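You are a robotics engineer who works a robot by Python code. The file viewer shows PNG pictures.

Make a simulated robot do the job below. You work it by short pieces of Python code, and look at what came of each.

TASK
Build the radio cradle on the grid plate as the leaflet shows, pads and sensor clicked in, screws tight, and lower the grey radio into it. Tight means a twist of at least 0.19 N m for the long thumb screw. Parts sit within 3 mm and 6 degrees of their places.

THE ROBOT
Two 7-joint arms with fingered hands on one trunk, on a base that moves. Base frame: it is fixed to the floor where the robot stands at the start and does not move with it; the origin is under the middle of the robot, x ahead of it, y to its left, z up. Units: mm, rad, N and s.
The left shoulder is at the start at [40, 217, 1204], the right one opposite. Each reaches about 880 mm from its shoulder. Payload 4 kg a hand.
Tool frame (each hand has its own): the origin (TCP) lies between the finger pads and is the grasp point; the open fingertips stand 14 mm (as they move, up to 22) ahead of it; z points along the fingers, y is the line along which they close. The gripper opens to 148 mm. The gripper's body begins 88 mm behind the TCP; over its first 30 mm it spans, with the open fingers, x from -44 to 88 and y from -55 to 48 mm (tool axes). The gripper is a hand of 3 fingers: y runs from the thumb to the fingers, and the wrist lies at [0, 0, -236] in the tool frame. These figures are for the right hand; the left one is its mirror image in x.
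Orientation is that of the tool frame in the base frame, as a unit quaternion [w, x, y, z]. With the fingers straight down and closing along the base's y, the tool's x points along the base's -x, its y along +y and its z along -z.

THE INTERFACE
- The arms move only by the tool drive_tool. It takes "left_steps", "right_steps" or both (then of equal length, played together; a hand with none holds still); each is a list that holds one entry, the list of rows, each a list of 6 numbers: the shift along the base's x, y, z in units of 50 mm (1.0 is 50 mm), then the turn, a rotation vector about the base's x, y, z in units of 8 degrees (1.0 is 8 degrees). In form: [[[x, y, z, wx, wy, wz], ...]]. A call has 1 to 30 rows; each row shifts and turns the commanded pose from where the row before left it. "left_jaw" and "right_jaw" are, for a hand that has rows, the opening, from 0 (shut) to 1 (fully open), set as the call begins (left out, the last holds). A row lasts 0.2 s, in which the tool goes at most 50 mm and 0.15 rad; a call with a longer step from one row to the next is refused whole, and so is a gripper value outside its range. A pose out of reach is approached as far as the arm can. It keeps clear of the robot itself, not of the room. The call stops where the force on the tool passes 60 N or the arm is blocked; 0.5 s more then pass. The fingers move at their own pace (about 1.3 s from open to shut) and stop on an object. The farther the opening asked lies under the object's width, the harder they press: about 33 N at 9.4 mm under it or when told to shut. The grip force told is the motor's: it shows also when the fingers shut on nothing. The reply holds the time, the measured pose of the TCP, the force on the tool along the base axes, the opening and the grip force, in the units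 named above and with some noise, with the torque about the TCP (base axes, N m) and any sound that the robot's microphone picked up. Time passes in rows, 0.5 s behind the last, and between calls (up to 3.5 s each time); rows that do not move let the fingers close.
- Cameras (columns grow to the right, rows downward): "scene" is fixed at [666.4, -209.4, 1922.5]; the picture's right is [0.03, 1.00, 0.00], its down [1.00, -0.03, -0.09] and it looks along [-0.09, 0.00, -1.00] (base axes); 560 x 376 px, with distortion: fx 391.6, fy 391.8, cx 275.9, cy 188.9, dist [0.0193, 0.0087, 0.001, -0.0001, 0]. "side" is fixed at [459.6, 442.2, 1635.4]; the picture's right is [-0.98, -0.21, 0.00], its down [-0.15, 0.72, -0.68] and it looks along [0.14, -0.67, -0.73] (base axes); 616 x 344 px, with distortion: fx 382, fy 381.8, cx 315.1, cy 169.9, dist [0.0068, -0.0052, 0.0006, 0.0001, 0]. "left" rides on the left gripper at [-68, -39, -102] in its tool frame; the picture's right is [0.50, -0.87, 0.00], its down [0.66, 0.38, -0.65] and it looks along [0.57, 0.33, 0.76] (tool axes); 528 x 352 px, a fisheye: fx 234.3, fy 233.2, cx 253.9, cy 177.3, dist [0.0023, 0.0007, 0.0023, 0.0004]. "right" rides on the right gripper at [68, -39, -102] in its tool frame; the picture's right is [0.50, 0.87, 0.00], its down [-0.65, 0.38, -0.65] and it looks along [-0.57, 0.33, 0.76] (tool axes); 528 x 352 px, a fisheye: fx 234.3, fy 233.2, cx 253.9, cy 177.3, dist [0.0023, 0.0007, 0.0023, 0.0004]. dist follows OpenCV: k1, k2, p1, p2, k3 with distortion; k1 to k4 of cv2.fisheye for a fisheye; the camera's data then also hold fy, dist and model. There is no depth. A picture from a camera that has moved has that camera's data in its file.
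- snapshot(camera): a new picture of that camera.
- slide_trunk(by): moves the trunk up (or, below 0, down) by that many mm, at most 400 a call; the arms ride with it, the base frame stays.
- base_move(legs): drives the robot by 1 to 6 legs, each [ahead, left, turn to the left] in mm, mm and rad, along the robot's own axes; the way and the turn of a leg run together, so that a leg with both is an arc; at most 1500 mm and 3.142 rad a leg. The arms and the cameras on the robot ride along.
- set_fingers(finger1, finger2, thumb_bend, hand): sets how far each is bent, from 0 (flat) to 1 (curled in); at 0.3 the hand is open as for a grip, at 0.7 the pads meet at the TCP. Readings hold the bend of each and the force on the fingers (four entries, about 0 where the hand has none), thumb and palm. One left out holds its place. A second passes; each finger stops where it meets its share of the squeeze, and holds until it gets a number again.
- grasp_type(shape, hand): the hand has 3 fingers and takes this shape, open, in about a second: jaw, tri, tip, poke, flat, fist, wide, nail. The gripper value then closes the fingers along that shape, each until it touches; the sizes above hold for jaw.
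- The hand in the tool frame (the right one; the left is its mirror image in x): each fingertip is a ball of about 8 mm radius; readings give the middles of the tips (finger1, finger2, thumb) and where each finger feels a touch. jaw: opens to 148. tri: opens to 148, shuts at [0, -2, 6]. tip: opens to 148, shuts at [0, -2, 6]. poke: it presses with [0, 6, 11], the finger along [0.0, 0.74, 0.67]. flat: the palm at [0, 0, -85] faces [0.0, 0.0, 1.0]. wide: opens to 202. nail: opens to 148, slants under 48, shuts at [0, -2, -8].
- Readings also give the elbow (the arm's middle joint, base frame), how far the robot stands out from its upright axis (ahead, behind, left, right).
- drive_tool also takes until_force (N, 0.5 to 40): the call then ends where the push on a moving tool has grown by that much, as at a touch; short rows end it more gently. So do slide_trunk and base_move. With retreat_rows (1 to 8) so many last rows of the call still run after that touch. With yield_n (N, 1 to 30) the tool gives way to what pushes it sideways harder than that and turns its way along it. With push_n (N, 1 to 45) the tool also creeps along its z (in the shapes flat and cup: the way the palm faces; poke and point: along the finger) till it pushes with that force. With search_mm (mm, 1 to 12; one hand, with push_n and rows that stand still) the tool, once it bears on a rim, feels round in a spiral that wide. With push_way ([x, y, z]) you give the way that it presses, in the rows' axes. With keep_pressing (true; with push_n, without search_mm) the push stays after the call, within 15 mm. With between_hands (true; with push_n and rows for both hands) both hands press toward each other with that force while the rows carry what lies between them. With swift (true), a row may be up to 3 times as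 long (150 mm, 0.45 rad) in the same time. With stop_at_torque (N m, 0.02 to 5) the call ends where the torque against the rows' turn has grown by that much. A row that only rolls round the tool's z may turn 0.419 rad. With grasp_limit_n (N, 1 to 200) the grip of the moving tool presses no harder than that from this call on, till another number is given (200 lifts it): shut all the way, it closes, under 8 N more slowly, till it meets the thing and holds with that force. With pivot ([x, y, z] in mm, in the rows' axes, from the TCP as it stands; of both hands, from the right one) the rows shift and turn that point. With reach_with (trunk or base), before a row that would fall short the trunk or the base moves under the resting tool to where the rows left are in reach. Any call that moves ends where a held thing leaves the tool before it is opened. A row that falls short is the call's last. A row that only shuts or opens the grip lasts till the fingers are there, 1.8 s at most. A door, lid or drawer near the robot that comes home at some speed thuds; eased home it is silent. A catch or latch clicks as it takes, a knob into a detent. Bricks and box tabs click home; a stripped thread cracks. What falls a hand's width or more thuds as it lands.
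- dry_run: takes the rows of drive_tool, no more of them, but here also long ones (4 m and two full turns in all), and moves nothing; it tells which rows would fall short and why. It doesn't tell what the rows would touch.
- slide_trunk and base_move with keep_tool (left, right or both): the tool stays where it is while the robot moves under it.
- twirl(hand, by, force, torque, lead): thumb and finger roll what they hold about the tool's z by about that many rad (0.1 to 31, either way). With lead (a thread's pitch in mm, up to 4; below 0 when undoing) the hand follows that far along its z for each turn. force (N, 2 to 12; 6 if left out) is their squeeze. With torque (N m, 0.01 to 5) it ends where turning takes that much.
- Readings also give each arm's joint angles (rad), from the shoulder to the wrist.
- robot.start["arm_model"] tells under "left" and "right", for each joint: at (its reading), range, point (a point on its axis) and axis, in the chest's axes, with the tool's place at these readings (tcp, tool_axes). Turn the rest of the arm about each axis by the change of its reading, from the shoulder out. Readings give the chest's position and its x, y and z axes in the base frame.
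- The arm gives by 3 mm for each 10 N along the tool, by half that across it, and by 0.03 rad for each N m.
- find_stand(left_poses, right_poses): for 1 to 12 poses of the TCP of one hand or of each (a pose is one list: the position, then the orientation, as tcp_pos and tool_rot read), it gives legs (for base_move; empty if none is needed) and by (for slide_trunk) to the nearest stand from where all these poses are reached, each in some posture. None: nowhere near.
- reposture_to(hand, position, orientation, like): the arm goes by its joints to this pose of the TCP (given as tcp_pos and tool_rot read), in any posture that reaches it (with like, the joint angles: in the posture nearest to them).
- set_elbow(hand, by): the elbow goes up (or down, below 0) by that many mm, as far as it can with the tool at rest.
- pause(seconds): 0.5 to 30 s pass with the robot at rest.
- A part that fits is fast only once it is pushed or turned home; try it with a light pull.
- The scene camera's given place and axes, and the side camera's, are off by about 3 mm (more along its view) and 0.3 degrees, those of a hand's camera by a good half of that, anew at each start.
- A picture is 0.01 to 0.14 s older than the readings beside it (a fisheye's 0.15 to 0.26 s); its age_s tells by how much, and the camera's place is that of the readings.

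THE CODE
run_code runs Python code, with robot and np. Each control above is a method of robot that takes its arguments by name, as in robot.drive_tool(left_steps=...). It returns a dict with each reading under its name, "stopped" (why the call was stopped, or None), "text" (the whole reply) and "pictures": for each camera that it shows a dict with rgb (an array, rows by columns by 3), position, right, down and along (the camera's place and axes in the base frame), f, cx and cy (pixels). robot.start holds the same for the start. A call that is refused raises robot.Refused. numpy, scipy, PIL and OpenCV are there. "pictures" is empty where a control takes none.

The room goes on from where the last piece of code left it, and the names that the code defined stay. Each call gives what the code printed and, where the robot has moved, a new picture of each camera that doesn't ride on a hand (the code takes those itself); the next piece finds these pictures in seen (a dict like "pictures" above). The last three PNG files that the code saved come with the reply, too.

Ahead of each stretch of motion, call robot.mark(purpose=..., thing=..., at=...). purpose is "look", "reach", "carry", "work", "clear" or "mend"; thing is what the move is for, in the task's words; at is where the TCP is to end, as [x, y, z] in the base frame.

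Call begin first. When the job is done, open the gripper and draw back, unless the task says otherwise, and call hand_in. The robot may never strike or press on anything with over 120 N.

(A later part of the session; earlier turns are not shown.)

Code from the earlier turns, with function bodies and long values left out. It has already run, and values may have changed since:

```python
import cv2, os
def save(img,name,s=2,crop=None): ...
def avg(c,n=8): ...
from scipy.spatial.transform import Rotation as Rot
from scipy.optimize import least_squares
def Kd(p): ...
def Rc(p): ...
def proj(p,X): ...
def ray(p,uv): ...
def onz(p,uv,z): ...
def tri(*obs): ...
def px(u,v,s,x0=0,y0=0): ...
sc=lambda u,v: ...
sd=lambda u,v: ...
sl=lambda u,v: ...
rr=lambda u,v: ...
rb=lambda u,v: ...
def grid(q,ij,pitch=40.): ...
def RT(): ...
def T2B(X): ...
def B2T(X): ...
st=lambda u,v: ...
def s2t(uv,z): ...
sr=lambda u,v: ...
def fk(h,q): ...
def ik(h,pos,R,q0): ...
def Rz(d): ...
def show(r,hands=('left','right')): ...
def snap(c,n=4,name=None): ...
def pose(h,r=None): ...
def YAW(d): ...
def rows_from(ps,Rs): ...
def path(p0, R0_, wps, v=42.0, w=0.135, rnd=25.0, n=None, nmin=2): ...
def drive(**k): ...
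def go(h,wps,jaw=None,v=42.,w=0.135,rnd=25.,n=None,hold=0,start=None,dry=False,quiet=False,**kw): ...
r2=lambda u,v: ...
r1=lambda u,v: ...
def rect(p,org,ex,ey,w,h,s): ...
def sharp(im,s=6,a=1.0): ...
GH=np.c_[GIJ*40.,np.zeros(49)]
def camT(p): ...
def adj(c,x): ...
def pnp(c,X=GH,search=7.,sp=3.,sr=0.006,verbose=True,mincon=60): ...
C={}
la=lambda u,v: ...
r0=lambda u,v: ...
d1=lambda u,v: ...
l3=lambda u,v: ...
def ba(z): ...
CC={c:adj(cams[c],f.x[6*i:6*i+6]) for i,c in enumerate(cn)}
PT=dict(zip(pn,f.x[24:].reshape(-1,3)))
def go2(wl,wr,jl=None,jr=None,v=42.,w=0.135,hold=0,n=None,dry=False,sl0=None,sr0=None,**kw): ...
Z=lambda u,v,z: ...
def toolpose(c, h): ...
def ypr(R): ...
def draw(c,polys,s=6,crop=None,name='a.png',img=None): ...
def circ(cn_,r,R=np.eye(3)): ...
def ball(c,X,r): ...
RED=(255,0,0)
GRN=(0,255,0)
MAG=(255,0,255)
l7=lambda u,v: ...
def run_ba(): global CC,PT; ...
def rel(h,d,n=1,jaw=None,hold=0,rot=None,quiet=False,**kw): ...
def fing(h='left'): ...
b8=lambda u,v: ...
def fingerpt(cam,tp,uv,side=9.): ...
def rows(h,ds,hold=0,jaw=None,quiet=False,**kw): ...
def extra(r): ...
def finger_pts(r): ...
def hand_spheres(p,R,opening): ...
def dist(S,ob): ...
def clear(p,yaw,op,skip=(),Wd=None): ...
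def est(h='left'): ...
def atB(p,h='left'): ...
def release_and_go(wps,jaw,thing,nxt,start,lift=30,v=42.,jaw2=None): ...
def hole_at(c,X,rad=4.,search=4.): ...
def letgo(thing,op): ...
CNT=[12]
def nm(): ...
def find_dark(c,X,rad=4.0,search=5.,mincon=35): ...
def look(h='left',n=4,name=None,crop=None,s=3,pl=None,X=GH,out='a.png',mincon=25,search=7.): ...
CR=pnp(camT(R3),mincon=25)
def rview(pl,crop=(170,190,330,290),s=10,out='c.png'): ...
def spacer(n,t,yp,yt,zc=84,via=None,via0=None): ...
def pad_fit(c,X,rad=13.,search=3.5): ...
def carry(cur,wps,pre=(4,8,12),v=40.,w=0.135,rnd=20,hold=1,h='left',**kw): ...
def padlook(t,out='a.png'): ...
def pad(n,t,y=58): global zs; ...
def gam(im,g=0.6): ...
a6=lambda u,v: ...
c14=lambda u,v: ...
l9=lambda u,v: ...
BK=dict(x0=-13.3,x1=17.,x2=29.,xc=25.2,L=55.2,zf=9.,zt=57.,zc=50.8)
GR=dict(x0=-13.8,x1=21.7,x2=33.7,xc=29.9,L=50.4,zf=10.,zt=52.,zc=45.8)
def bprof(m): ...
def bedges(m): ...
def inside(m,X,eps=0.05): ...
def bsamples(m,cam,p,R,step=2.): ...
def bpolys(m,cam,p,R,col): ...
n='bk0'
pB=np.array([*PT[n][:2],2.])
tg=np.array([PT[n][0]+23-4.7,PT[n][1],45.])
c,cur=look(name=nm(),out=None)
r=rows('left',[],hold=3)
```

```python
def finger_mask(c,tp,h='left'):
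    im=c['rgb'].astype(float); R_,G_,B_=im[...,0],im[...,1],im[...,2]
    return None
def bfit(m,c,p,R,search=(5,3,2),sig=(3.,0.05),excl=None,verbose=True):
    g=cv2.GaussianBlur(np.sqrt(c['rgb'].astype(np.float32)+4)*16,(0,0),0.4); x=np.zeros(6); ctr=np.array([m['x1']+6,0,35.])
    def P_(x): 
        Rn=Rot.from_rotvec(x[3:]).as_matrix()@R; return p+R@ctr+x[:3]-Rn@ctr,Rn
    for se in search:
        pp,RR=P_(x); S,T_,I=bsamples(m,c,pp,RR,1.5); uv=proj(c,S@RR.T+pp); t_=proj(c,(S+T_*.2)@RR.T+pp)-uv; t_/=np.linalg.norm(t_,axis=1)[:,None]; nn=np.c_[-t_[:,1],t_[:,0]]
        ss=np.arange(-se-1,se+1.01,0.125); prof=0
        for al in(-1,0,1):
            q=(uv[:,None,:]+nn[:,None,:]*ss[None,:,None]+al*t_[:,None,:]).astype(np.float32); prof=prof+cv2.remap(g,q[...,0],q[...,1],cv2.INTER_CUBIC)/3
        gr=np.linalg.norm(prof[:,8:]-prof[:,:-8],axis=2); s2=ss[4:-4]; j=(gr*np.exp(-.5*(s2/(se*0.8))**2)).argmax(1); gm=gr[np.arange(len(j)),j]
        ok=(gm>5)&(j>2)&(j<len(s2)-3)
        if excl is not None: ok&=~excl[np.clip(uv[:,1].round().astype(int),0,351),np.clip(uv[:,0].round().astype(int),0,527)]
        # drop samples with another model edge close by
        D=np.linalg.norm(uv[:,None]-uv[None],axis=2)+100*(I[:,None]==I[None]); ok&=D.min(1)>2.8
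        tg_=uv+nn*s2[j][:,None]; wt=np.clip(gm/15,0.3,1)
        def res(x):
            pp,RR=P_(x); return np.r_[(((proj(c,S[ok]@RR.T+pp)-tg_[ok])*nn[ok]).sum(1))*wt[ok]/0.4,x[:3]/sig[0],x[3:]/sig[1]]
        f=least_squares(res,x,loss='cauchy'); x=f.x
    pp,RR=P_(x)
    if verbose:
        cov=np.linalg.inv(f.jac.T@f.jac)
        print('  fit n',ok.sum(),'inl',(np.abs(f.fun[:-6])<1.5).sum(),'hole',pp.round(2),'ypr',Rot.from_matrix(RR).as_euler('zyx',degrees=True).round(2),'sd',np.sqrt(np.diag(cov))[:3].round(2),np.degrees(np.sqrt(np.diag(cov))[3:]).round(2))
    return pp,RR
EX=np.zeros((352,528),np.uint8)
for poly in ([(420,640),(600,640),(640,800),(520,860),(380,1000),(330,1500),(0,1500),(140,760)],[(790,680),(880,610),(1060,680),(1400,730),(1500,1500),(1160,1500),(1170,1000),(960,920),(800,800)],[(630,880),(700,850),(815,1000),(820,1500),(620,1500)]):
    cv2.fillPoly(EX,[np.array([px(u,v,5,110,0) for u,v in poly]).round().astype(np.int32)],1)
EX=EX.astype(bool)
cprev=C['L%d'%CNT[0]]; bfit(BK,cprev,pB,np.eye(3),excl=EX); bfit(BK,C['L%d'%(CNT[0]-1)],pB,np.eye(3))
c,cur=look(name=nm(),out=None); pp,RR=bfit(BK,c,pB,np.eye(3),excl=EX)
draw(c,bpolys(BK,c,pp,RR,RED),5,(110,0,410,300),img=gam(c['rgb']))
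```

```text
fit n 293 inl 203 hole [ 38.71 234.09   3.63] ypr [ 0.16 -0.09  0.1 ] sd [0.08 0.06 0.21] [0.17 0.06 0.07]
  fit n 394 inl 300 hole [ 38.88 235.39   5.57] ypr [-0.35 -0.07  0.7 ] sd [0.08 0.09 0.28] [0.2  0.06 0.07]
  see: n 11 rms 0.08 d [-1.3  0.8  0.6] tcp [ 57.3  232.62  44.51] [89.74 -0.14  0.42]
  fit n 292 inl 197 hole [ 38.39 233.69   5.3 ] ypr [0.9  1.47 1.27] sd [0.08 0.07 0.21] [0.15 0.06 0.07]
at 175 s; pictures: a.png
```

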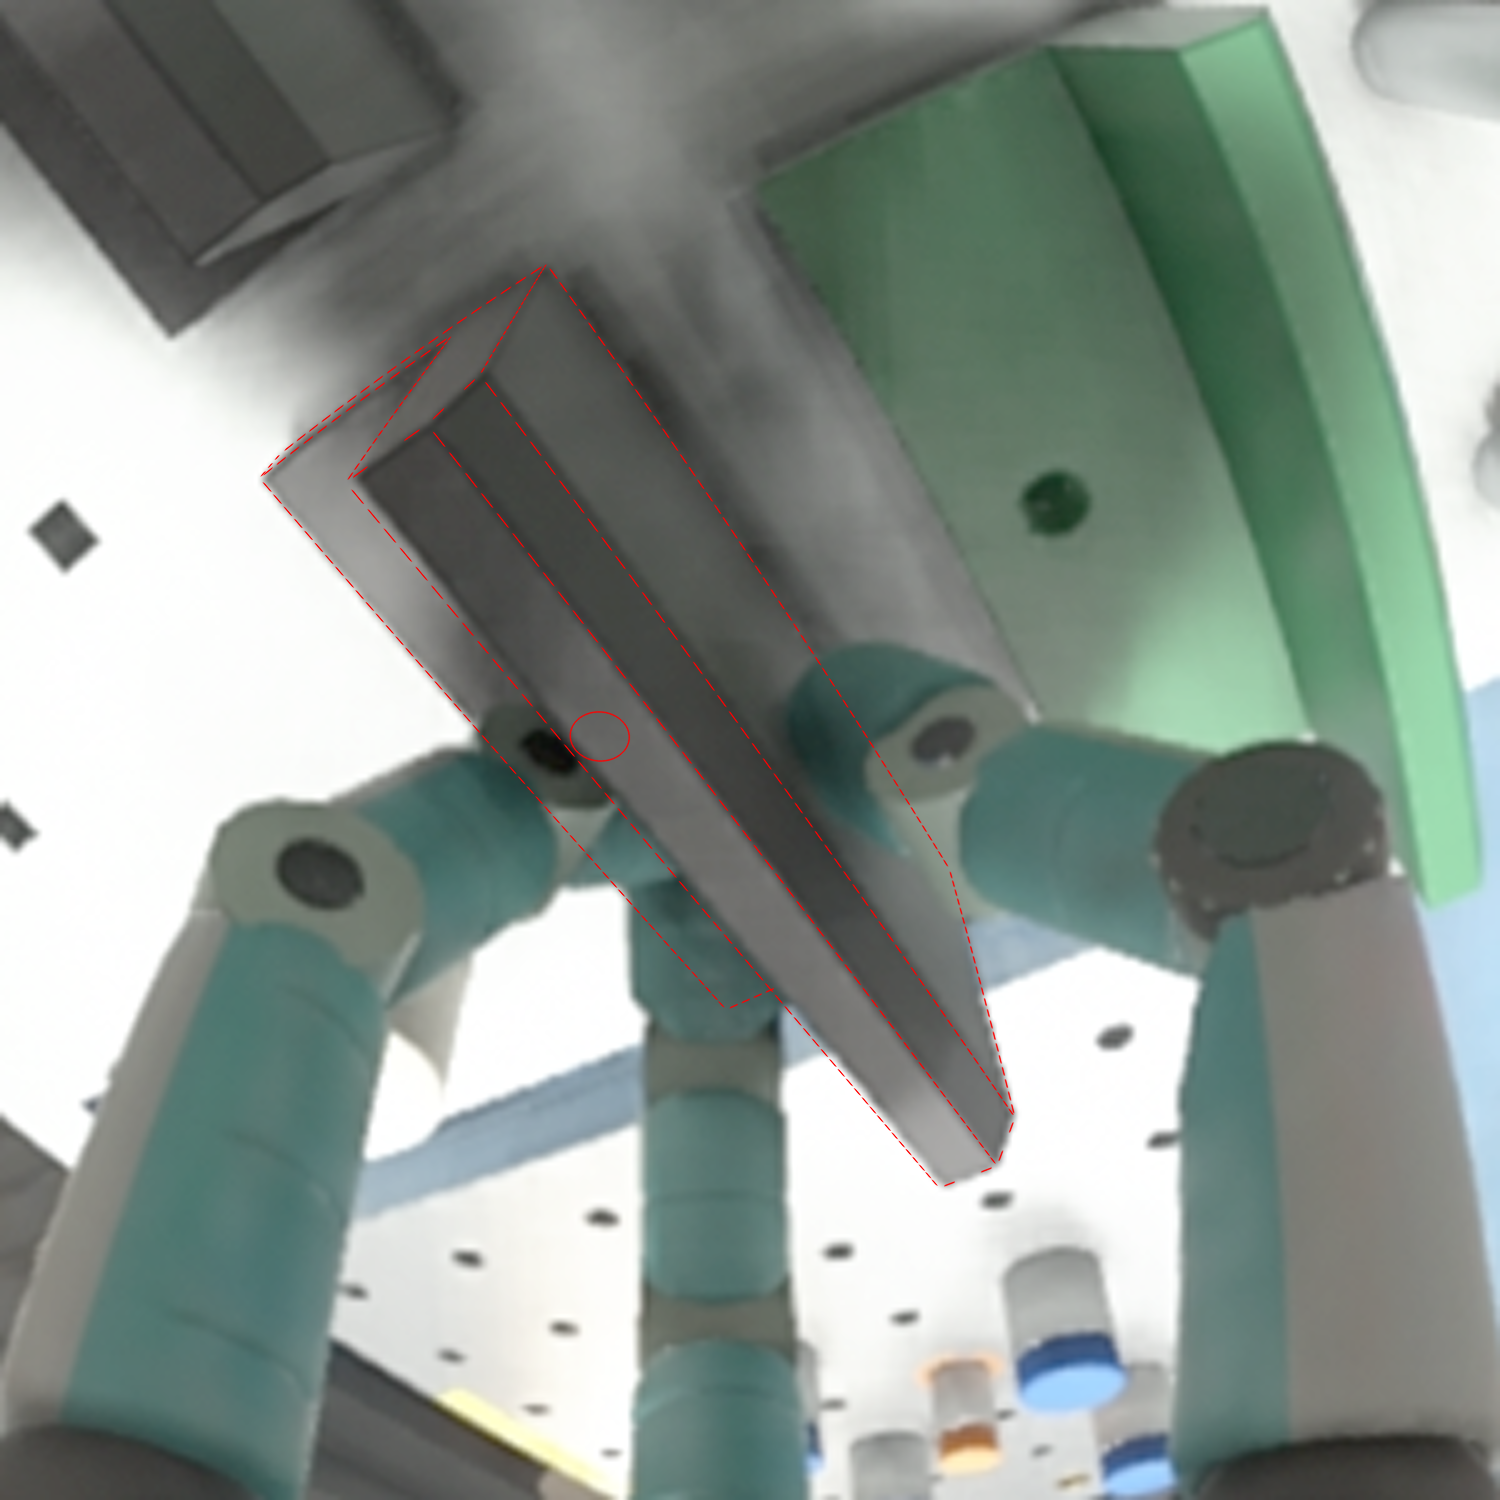

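```python
def edge_obs(m,c,pp,RR,se,excl=None):
    g=cv2.GaussianBlur(np.sqrt(c['rgb'].astype(np.float32)+4)*16,(0,0),0.4)
    S,T_,I=bsamples(m,c,pp,RR,1.5); uv=proj(c,S@RR.T+pp); t_=proj(c,(S+T_*.2)@RR.T+pp)-uv; t_/=np.linalg.norm(t_,axis=1)[:,None]; nn=np.c_[-t_[:,1],t_[:,0]]
    ss=np.arange(-se-1,se+1.01,0.125); prof=0
    for al in(-1,0,1):
        q=(uv[:,None,:]+nn[:,None,:]*ss[None,:,None]+al*t_[:,None,:]).astype(np.float32); prof=prof+cv2.remap(g,q[...,0],q[...,1],cv2.INTER_CUBIC)/3
    gr=np.linalg.norm(prof[:,8:]-prof[:,:-8],axis=2); s2=ss[4:-4]; j=(gr*np.exp(-.5*(s2/(se*0.8))**2)).argmax(1); gm=gr[np.arange(len(j)),j]
    ok=(gm>5)&(j>2)&(j<len(s2)-3)&(uv[:,0]>4)&(uv[:,0]<523)&(uv[:,1]>4)&(uv[:,1]<347)&(np.hypot(uv[:,0]-254,uv[:,1]-177)<252)
    if excl is not None: ok&=~excl[np.clip(uv[:,1].round().astype(int),0,351),np.clip(uv[:,0].round().astype(int),0,527)]
    D=np.linalg.norm(uv[:,None]-uv[None],axis=2)+100*(I[:,None]==I[None]); ok&=D.min(1)>2.8
    E=bedges(m); fr=np.linalg.norm(S-E[I,0],axis=1)/np.linalg.norm(E[I,1]-E[I,0],axis=1)
    return I[ok],fr[ok],(uv+nn*s2[j][:,None])[ok],nn[ok],np.clip(gm/15,0.3,1)[ok]
def calib(m,hole,views):
    keys=list(m); z=np.r_[[m[k] for k in keys],0,np.zeros(3*len(views))]; z0=z.copy()
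    for se in(4,3,2):
        mm=dict(zip(keys,z[:8])); RR=Rz(z[8]); pp=np.array([*hole,2.])
        ob=[edge_obs(mm,c,pp+z[9+3*i:12+3*i],RR,se,ex) for i,(c,ex) in enumerate(views)]
        def res(z):
            E=bedges(dict(zip(keys,z[:8]))); RR=Rz(z[8]); out=[(z[:9]-z0[:9])/2,z[9:]/0.04]
            for i,((c,ex),(I,fr,tg_,nn,wt)) in enumerate(zip(views,ob)):
                if len(I): S=E[I,0]+(E[I,1]-E[I,0])*fr[:,None]; out.append(((proj(c,S@RR.T+pp+z[9+3*i:12+3*i])-tg_)*nn).sum(1)*wt/0.4)
            return np.concatenate(out)
        z=least_squares(res,z,loss='cauchy').x
    print({k:round(v,2) for k,v in zip(keys,z[:8])},'yaw',z[8].round(2),z[9:].round(1)); return dict(zip(keys,z[:8]))
N=CNT[0]; hv=C['L%d'%(N-2)]; pg=C['L%d'%(N-1)]
BK2=calib(BK,PT['bk0'][:2],[(C['L2'],None),(C['L3'],None),(C['L9'],None),(hv,None),(pg,EX)])
GR2=calib(GR,PT['gr0'][:2],[(C['L2'],None),(C['L3'],None),(hv,None),(pg,EX)])
for cc,ex in[(hv,None),(pg,EX),(c,EX)]: bfit(BK2,cc,pB,np.eye(3),excl=ex)
print(hole_at(pg,[*PT['gr0'][:2],12]),hole_at(hv,[*PT['gr0'][:2],12]),hole_at(hv,[*PT['bk0'][:2],11]))
```

```text
{'x0': np.float64(-13.85), 'x1': np.float64(16.94), 'x2': np.float64(28.98), 'xc': np.float64(24.59), 'L': np.float64(55.59), 'zf': np.float64(9.55), 'zt': np.float64(57.86), 'zc': np.float64(50.3)} yaw 0.04 [-0.  -0.   0.  -0.   0.1  0.   0.  -0.1  0.   0.1  0.  -0.   0.7 -0.  -0. ]
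{'x0': np.float64(-13.61), 'x1': np.float64(23.16), 'x2': np.float64(33.84), 'xc': np.float64(31.7), 'L': np.float64(51.67), 'zf': np.float64(9.78), 'zt': np.float64(51.47), 'zc': np.float64(45.8)} yaw 0.09 [ 0.   0.  -0.   0.2 -0.2  0.  -0.  -0.1  0.  -0.3  0.  -0. ]
  fit n 399 inl 363 hole [ 38.39 234.15   2.47] ypr [-0.07 -0.11  0.18] sd [0.08 0.11 0.28] [0.17 0.05 0.06]
  fit n 290 inl 284 hole [ 38.37 233.51   1.55] ypr [ 0.15  0.24 -0.08] sd [0.07 0.06 0.19] [0.17 0.05 0.06]
  fit n 299 inl 281 hole [ 37.93 233.1    3.14] ypr [0.89 1.86 1.09] sd [0.06 0.07 0.18] [0.17 0.05 0.06]
(array([ 0.2, -0.2]), 0.9523299932479858) (array([ 0.4, -0.4]), 0.9452744126319885) (array([-0.8, -1. ]), 0.5879610180854797)
at 175 s; pictures: none, as the robot has not moved
```

```python
BK=BK2; GR=dict(GR2); GR.update(x2=35.1,xc=30.8,zc=44.)
pp,RR=bfit(BK,c,pB,np.eye(3),excl=EX)
def inhand(cur,pp,RR): return cur[1].T@(pp-cur[0]),cur[1].T@RR
def tool_for(ih,p,R): Rt=R@ih[1].T; return p-Rt@ih[0],Rt
ih=inhand(cur,pp,RR); print(ih[0])
t=np.array([0,-120.,0]); yb=90
ih0=(ih[0],YAW(90).T)   # keep the tool upright for now
tp,tR=tool_for(ih0,t+[0,0,18],Rz(yb)); print(tp,ypr(tR))
wps=[(cur[0]+[0,0,70],YAW(90)),(np.array([35,110,116.]),YAW(118)),(np.r_[tp[:2],110],YAW(179.9)),(tp,None)]
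go('left',wps,start=cur,dry=True)
robot.mark(purpose='carry',thing='black bracket',at=atB(tp-[0,0,18]))
r=carry(cur,wps,pre=(4,8,12),v=34,w=0.13)
def blook(m,ih,t,yb,out='a.png',se=(9,5,3,2)):
    c,cur=look(name=nm(),out=None); pp,RR=bfit(m,c,cur[0]+cur[1]@ih[0],cur[1]@ih[1],search=se,excl=EX)
    Rt=Rz(yb); print('  err hole',(pp-t).round(2),'rot',np.degrees(Rot.from_matrix(RR@Rt.T).as_rotvec()).round(2),'pins',[((pp+RR@[0,s,-9])-(t+Rt@[0,s,0])).round(2) for s in(-40,40)])
    if out: draw(c,bpolys(m,c,pp,RR,RED)+[(circ(t+Rt@[0,s,0],4),GRN) for s in(-40,0,40)],5,(110,0,410,300),out,img=gam(c['rgb']))
    return c,cur,pp,RR
c,cur,pp,RR=blook(BK,ih,t,yb)
cr=rview(bpolys(BK,CR,pp,RR,RED)+[(circ(t+Rz(yb)@[0,s,0],4),GRN) for s in(-40,0,40)],crop=(185,185,285,260),s=14)
```

```text
fit n 299 inl 281 hole [ 37.93 233.1    3.14] ypr [0.89 1.86 1.09] sd [0.06 0.07 0.18] [0.17 0.05 0.06]
[-0.08 19.48 41.33]
[   0.08 -100.52   59.33] [180.   0.  -0.]
17 rows; every row is in reach
left fingertips at the last pose, as now bent (base frame): [[503.0, -402.0, 894.0], [512.0, -406.0, 897.0], [514.0, -383.0, 894.0]]
t 180.1 stopped: None
left T [ -0.8 -98.2 899.3] ypr [179.9  -0.1   0.1] F [ 0.6 -0.9 -1.2] M [0.   0.   0.01] w 15.3 g 27.7 q [ 1.33  0.04 -1.48  1.56 -2.5   2.02  2.4 ]
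   left_touch : [[-0.7, 2.5, 5.3], None, [1.0, -11.1, 4.1]]
  tips [[-2.9, 5.9, 5.6], [6.7, 6.0, 1.4], [1.1, -16.4, 4.1]] ff [31.1, 0.0, 0.0, 0.1, 29.9, 0.0]
  see: n 13 rms 0.23 d [-2.4  0.1 -0.5] tcp [  -0.8  -102.13   59.82] [-179.91   -0.05    0.04]
  fit n 265 inl 229 hole [  -1.85 -120.6    18.05] ypr [91.65 -1.89 -0.48] sd [0.12 0.07 0.22] [0.05 0.21 0.07]
  err hole [-1.85 -0.6  18.05] rot [-0.51 -1.89  1.66] pins [array([-1.59,  0.49, 10.37]), array([-1.51, -1.84,  7.75])]
at 180 s; pictures: scene, side, a.png, c.png
```

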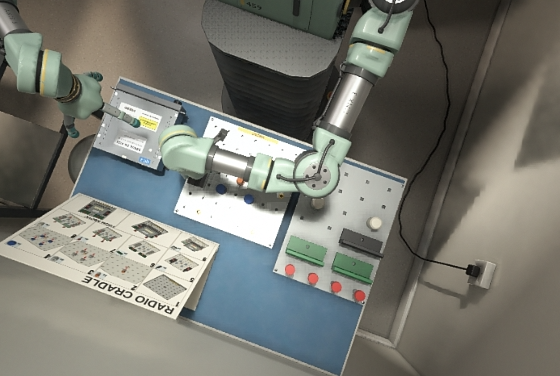

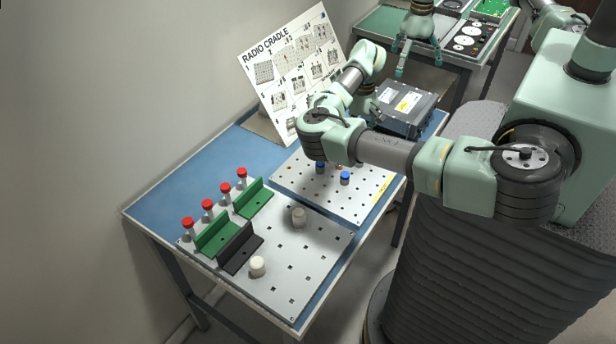

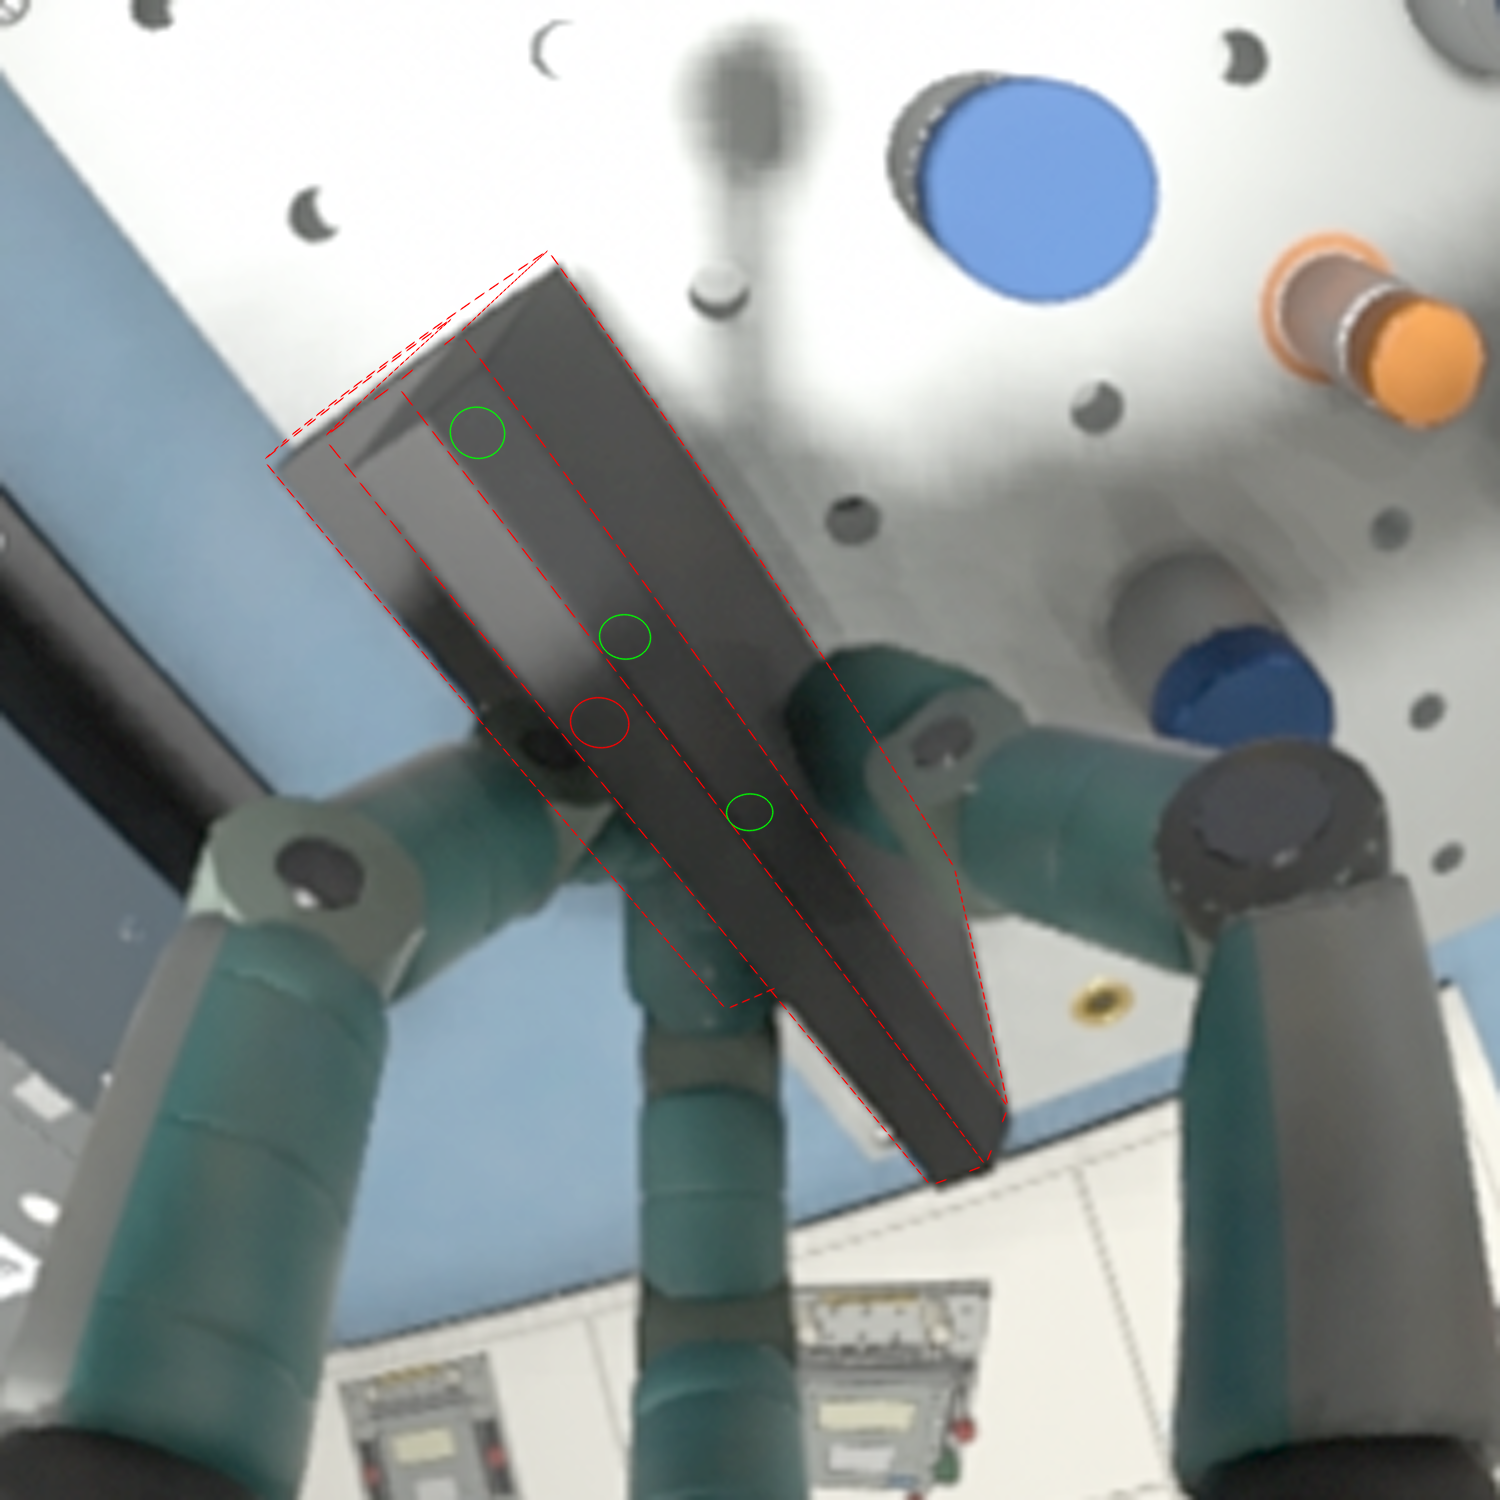

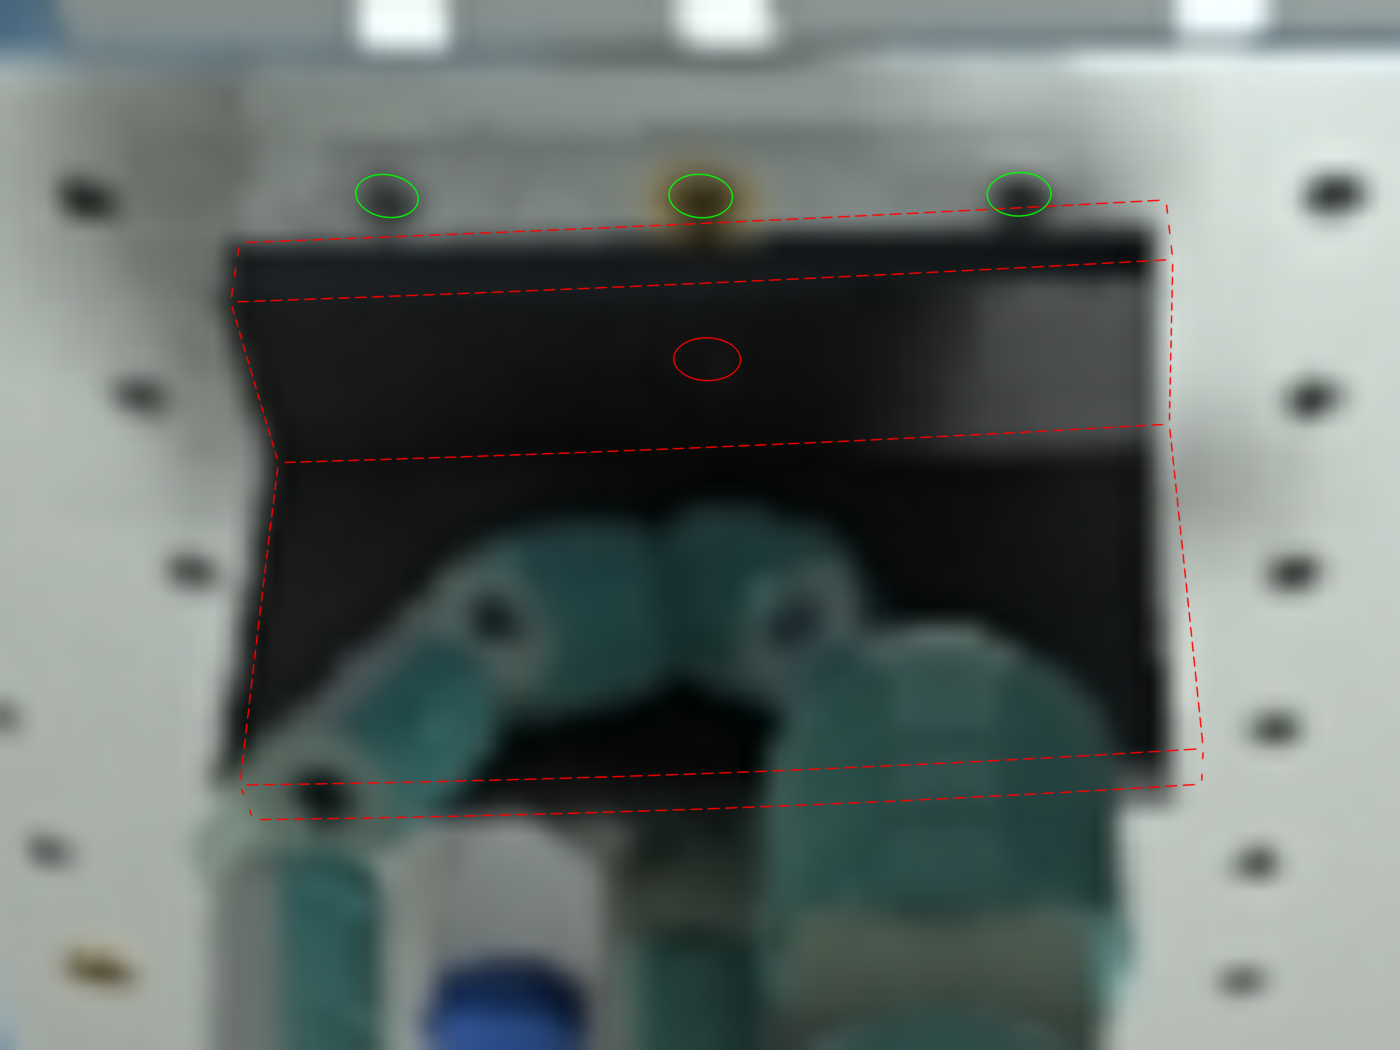

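```python
def mfit(m,views,p,R,search=(3,2.5,2,2),sig=(3.,0.05)):
    x=np.zeros(6); ctr=np.array([m['x1']+6,0,35.]); E=bedges(m)
    def P_(x): 
        Rn=Rot.from_rotvec(x[3:]).as_matrix()@R; return p+R@ctr+x[:3]-Rn@ctr,Rn
    for se in search:
        pp,RR=P_(x); ob=[edge_obs(m,c,pp,RR,se,ex) for c,ex in views]
        def res(x):
            pp,RR=P_(x); out=[]
            for (c,ex),(I,fr,tg_,nn,wt) in zip(views,ob):
                S=E[I,0]+(E[I,1]-E[I,0])*fr[:,None]; out.append(((proj(c,S@RR.T+pp)-tg_)*nn).sum(1)*wt/0.4)
            return np.concatenate(out+[x[:3]/sig[0],x[3:]/sig[1]])
        f=least_squares(res,x,loss='cauchy'); x=f.x
    pp,RR=P_(x); print('  fit n',[len(o[0]) for o in ob],'inl',(np.abs(f.fun[:-6])<1.5).sum())
    return pp,RR
def berr(pp,RR,t,yb):
    Rt=Rz(yb); print('  err hole',(pp-t).round(2),'rot',np.degrees(Rot.from_matrix(RR@Rt.T).as_rotvec()).round(2),'pins',[((pp+RR@[0,s,-9])-(t+Rt@[0,s,0])).round(2) for s in(-40,40)])
p_,R_=cur[0]+cur[1]@ih[0],cur[1]@ih[1]; berr(p_,R_,t,yb)
pp,RR=mfit(BK,[(c,EX)],p_,R_); berr(pp,RR,t,yb)
crr=pnp(cr,mincon=25,sp=0.5,sr=0.001); berr(*mfit(BK,[(c,EX),(crr,None)],pp,RR),t,yb)
draw(c,bpolys(BK,c,pp,RR,RED)+[(circ(GH[i],4),GRN) for i in range(49)],4,(110,0,460,300),'a.png',img=gam(c['rgb']))
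draw(crr,bpolys(BK,crr,pp,RR,RED)+[(circ(t+Rz(yb)@[0,s,0],4),GRN) for s in(-40,0,40)],12,(185,185,285,260),'b.png',img=gam(crr['rgb']))
D2=snap('side',6); cd=dict(CC['D']); cd['rgb']=D2['rgb']
draw(cd,[(circ([PT['bk0'][0],PT['bk0'][1]+s,2],6),GRN) for s in(-40,0,40)],12,(235,175,335,260),'c.png')
```

```text
err hole [-0.82 -1.58 18.47] rot [-1.96  0.62  1.25] pins [array([-0.92, -1.03,  9.03]), array([-0.9 , -2.76,  9.93])]
  fit n [297] inl 266
  err hole [ 0.08 -0.79 17.32] rot [-0.5  -0.79  1.29] pins [array([0.19, 0.03, 8.87]), array([ 0.22, -1.77,  7.77])]
n 25 rms 0.12 dpos [ 0.07 -0.87  0.08] drot deg [-0.01 -0.01 -0.01]
  fit n [299, 261] inl 498
  err hole [-0.42 -0.4  18.98] rot [-0.63 -0.56  1.05] pins [array([-0.34,  0.23, 10.37]), array([-0.32, -1.24,  9.59])]
at 180 s; pictures: a.png, b.png, c.png
```

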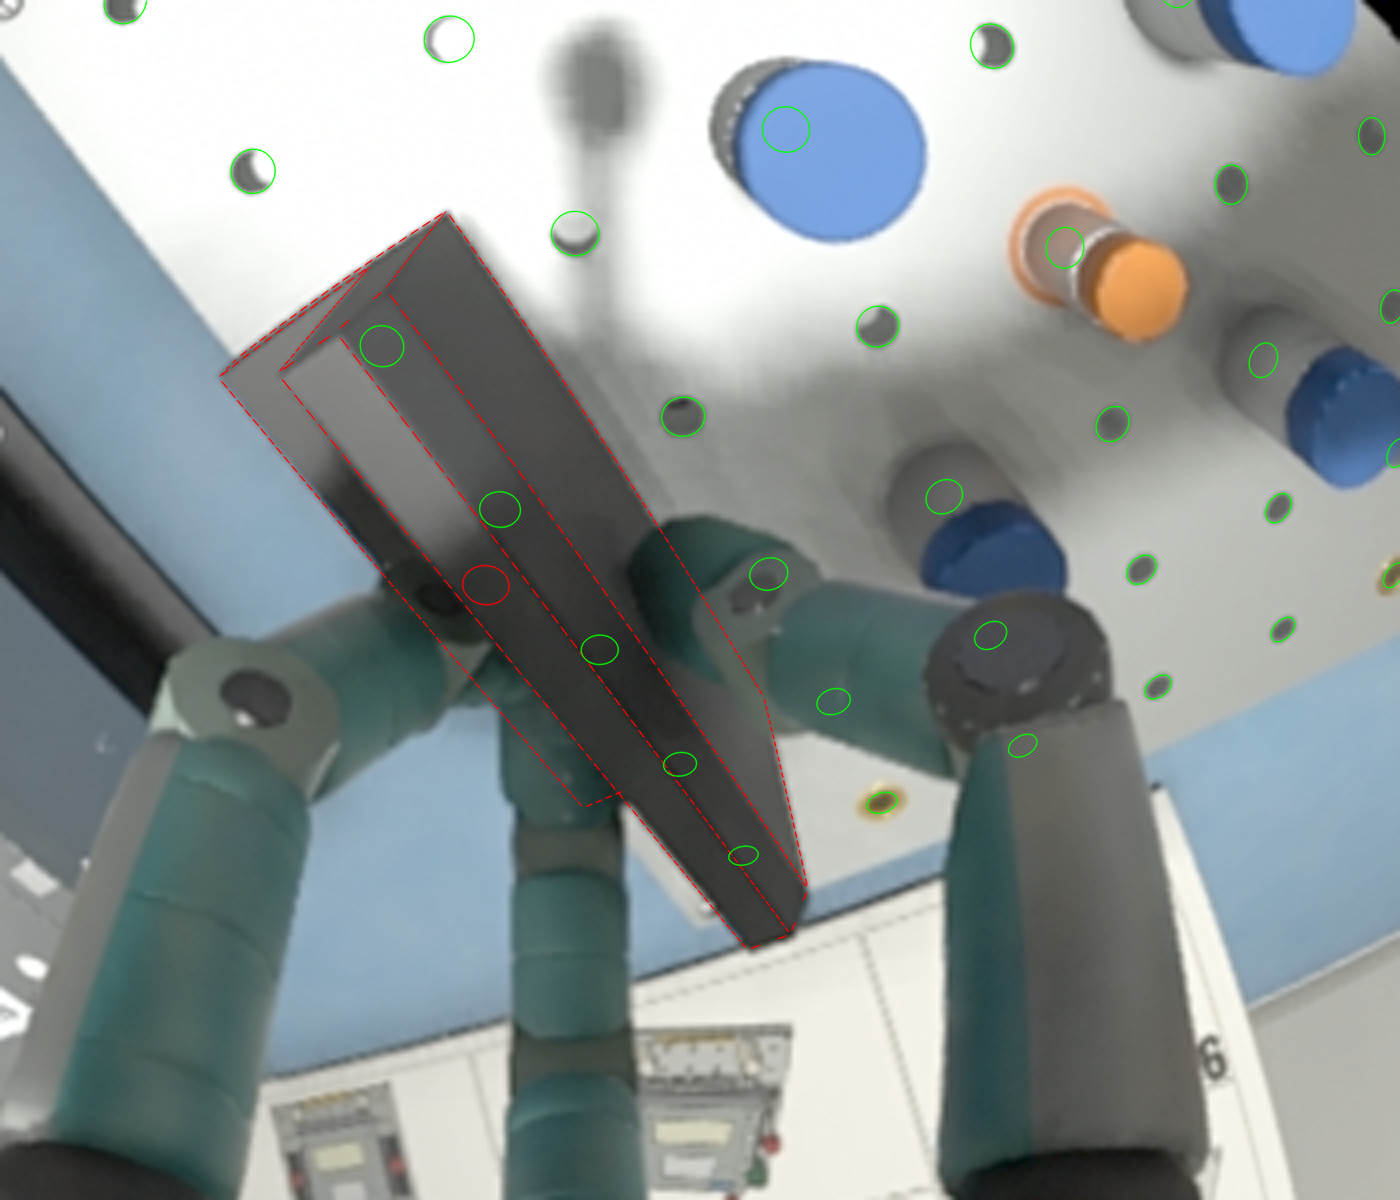

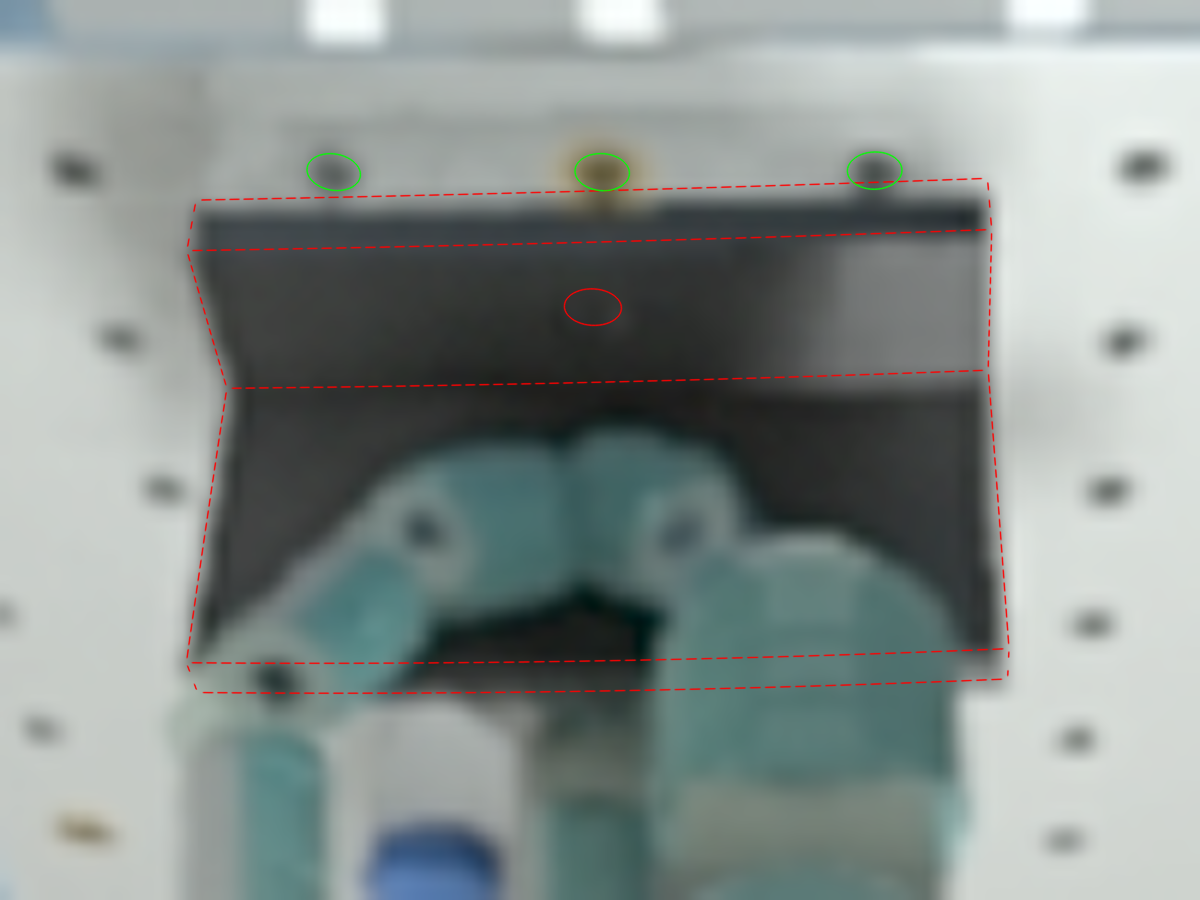

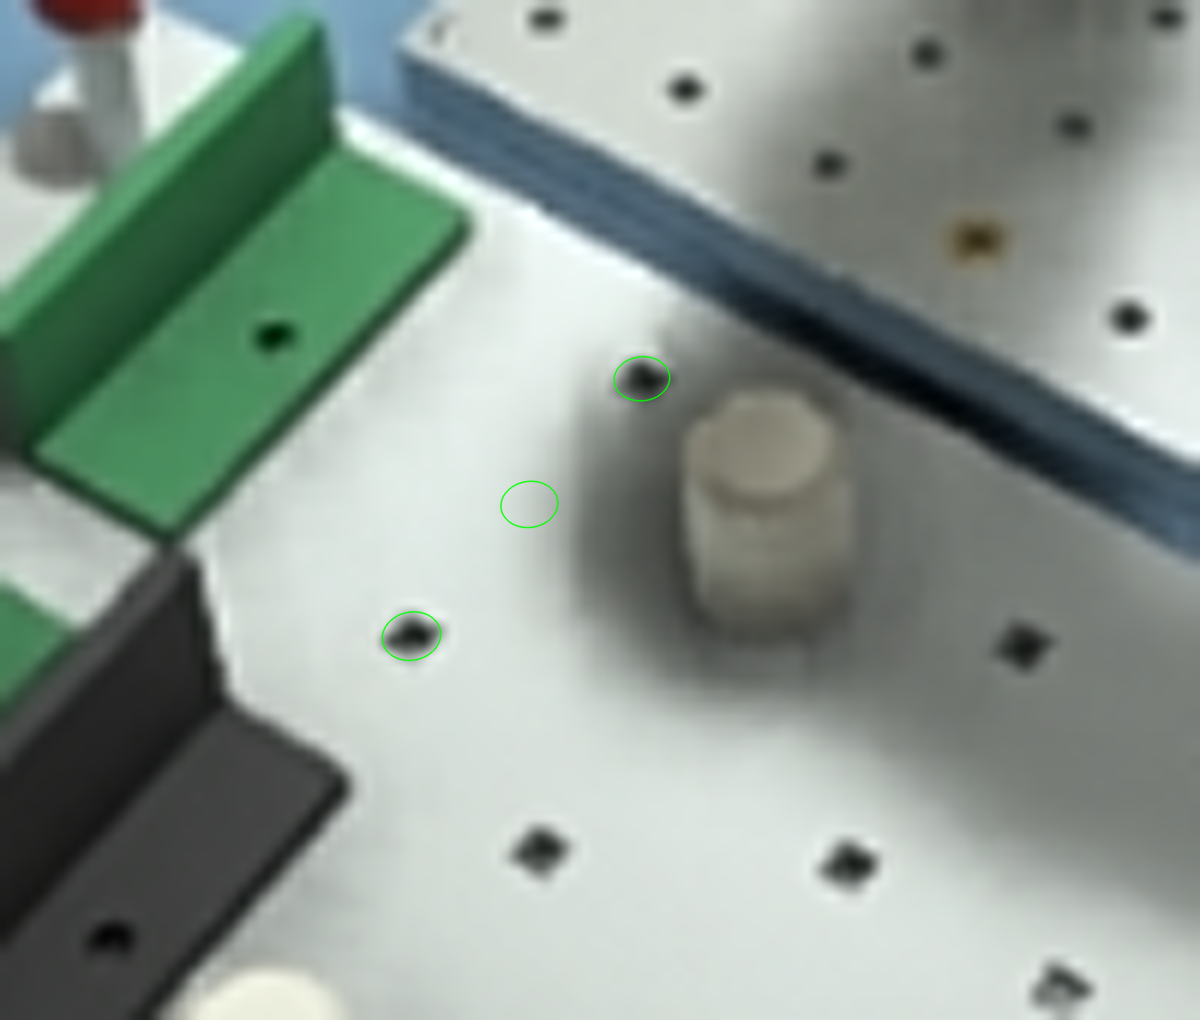

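```python
pp,RR=mfit(BK,[(c,EX),(crr,None)],pp,RR)
def binsert(cur,pp,RR,t,yb,F=8,gain=1.0):
    ih=inhand(cur,pp,RR); tp,tR=tool_for(ih,t+[0,0,pp[2]-5],Rz(yb))
    d=tp-cur[0]; w=np.degrees(Rot.from_matrix(tR@cur[1].T).as_rotvec()); print('correct',d,w)
    nrow=int(np.ceil((pp[2]-5+6)/2.5))
    r=rows('left',[list(d/2)+list(w/2)]*2+[[0,0,-2.5]]*nrow,until_force=F); print(est()[0],'seat at',tp[2]-(pp[2]-5))
    return ih
ih=binsert(cur,pp,RR,t,yb)
def blook(m,ih,t,yb,out='a.png',right=False):
    c,cur=look(name=nm(),out=None); pp,RR=mfit(m,[(c,EX)],cur[0]+cur[1]@ih[0],cur[1]@ih[1],search=(4,3,2.5,2,2)); berr(pp,RR,t,yb)
    if right:
        p=snap('right',6); cr=dict(CR); cr['rgb']=p['rgb']; crr=pnp(cr,mincon=25,sp=0.5,sr=0.001,verbose=False)
        pp,RR=mfit(m,[(c,EX),(crr,None)],pp,RR); berr(pp,RR,t,yb)
        draw(crr,bpolys(m,crr,pp,RR,RED),8,(150,180,310,290),'c.png',img=gam(crr['rgb']))
    if out: draw(c,bpolys(m,c,pp,RR,RED)+[(circ(GH[i],4),GRN) for i in range(49)],4,(110,0,460,300),out,img=gam(c['rgb']))
    return c,cur,pp,RR
c,cur,pp,RR=blook(BK,ih,t,yb,right=True)
```

```text
fit n [299, 261] inl 498
correct [ 1.15 -0.05 -4.8 ] [ 0.63  0.56 -1.05]
t 182.8 stopped: stopped in row 10 (left hand): the force on the tool changed by as much as was asked; the commanded pose now lies on the row's line, as far along as the tool got
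left T [   0.2 -100.2  882.3] ypr [178.9   0.2   0.7] F [ 0.3  0.2 -0.9] M [ 0.    0.   -0.02] w 15.4 g 28.2 q [ 1.3   0.03 -1.5   1.53 -2.51  2.    2.38]
   left_touch : [[-1.3, 4.0, 5.3], None, [0.5, -10.6, 3.0]]
   stopped in row 10 (left hand) : the force on the tool changed by as much as was asked; the commanded pose now lies on the row's line, as far along as the tool got
  tips [[-3.0, 4.9, 5.1], [5.8, 5.5, 2.2], [1.1, -16.4, 4.1]] ff [33.7, 0.0, 0.0, 0.0, 31.7, 0.1]
[   2.39 -102.47   42.7 ] seat at 41.043079354786286
  see: n 12 rms 0.23 d [-2.   0.4 -0.6] tcp [  -0.06 -102.05   41.57] [179.05   0.26   0.68]
  fit n [299] inl 270
  err hole [ 0.06 -0.46 -1.19] rot [-0.15 -0.36 -0.02] pins [array([ 0.11, -0.5 , -9.94]), array([  0.11,  -0.47, -10.44])]
  fit n [299, 266] inl 507
  err hole [-0.42 -0.06  0.39] rot [-0.21 -0.15 -0.28] pins [array([-0.4 , -0.29, -8.5 ]), array([-0.4 ,  0.1 , -8.71])]
at 183 s; pictures: scene, side, c.png, a.png
```

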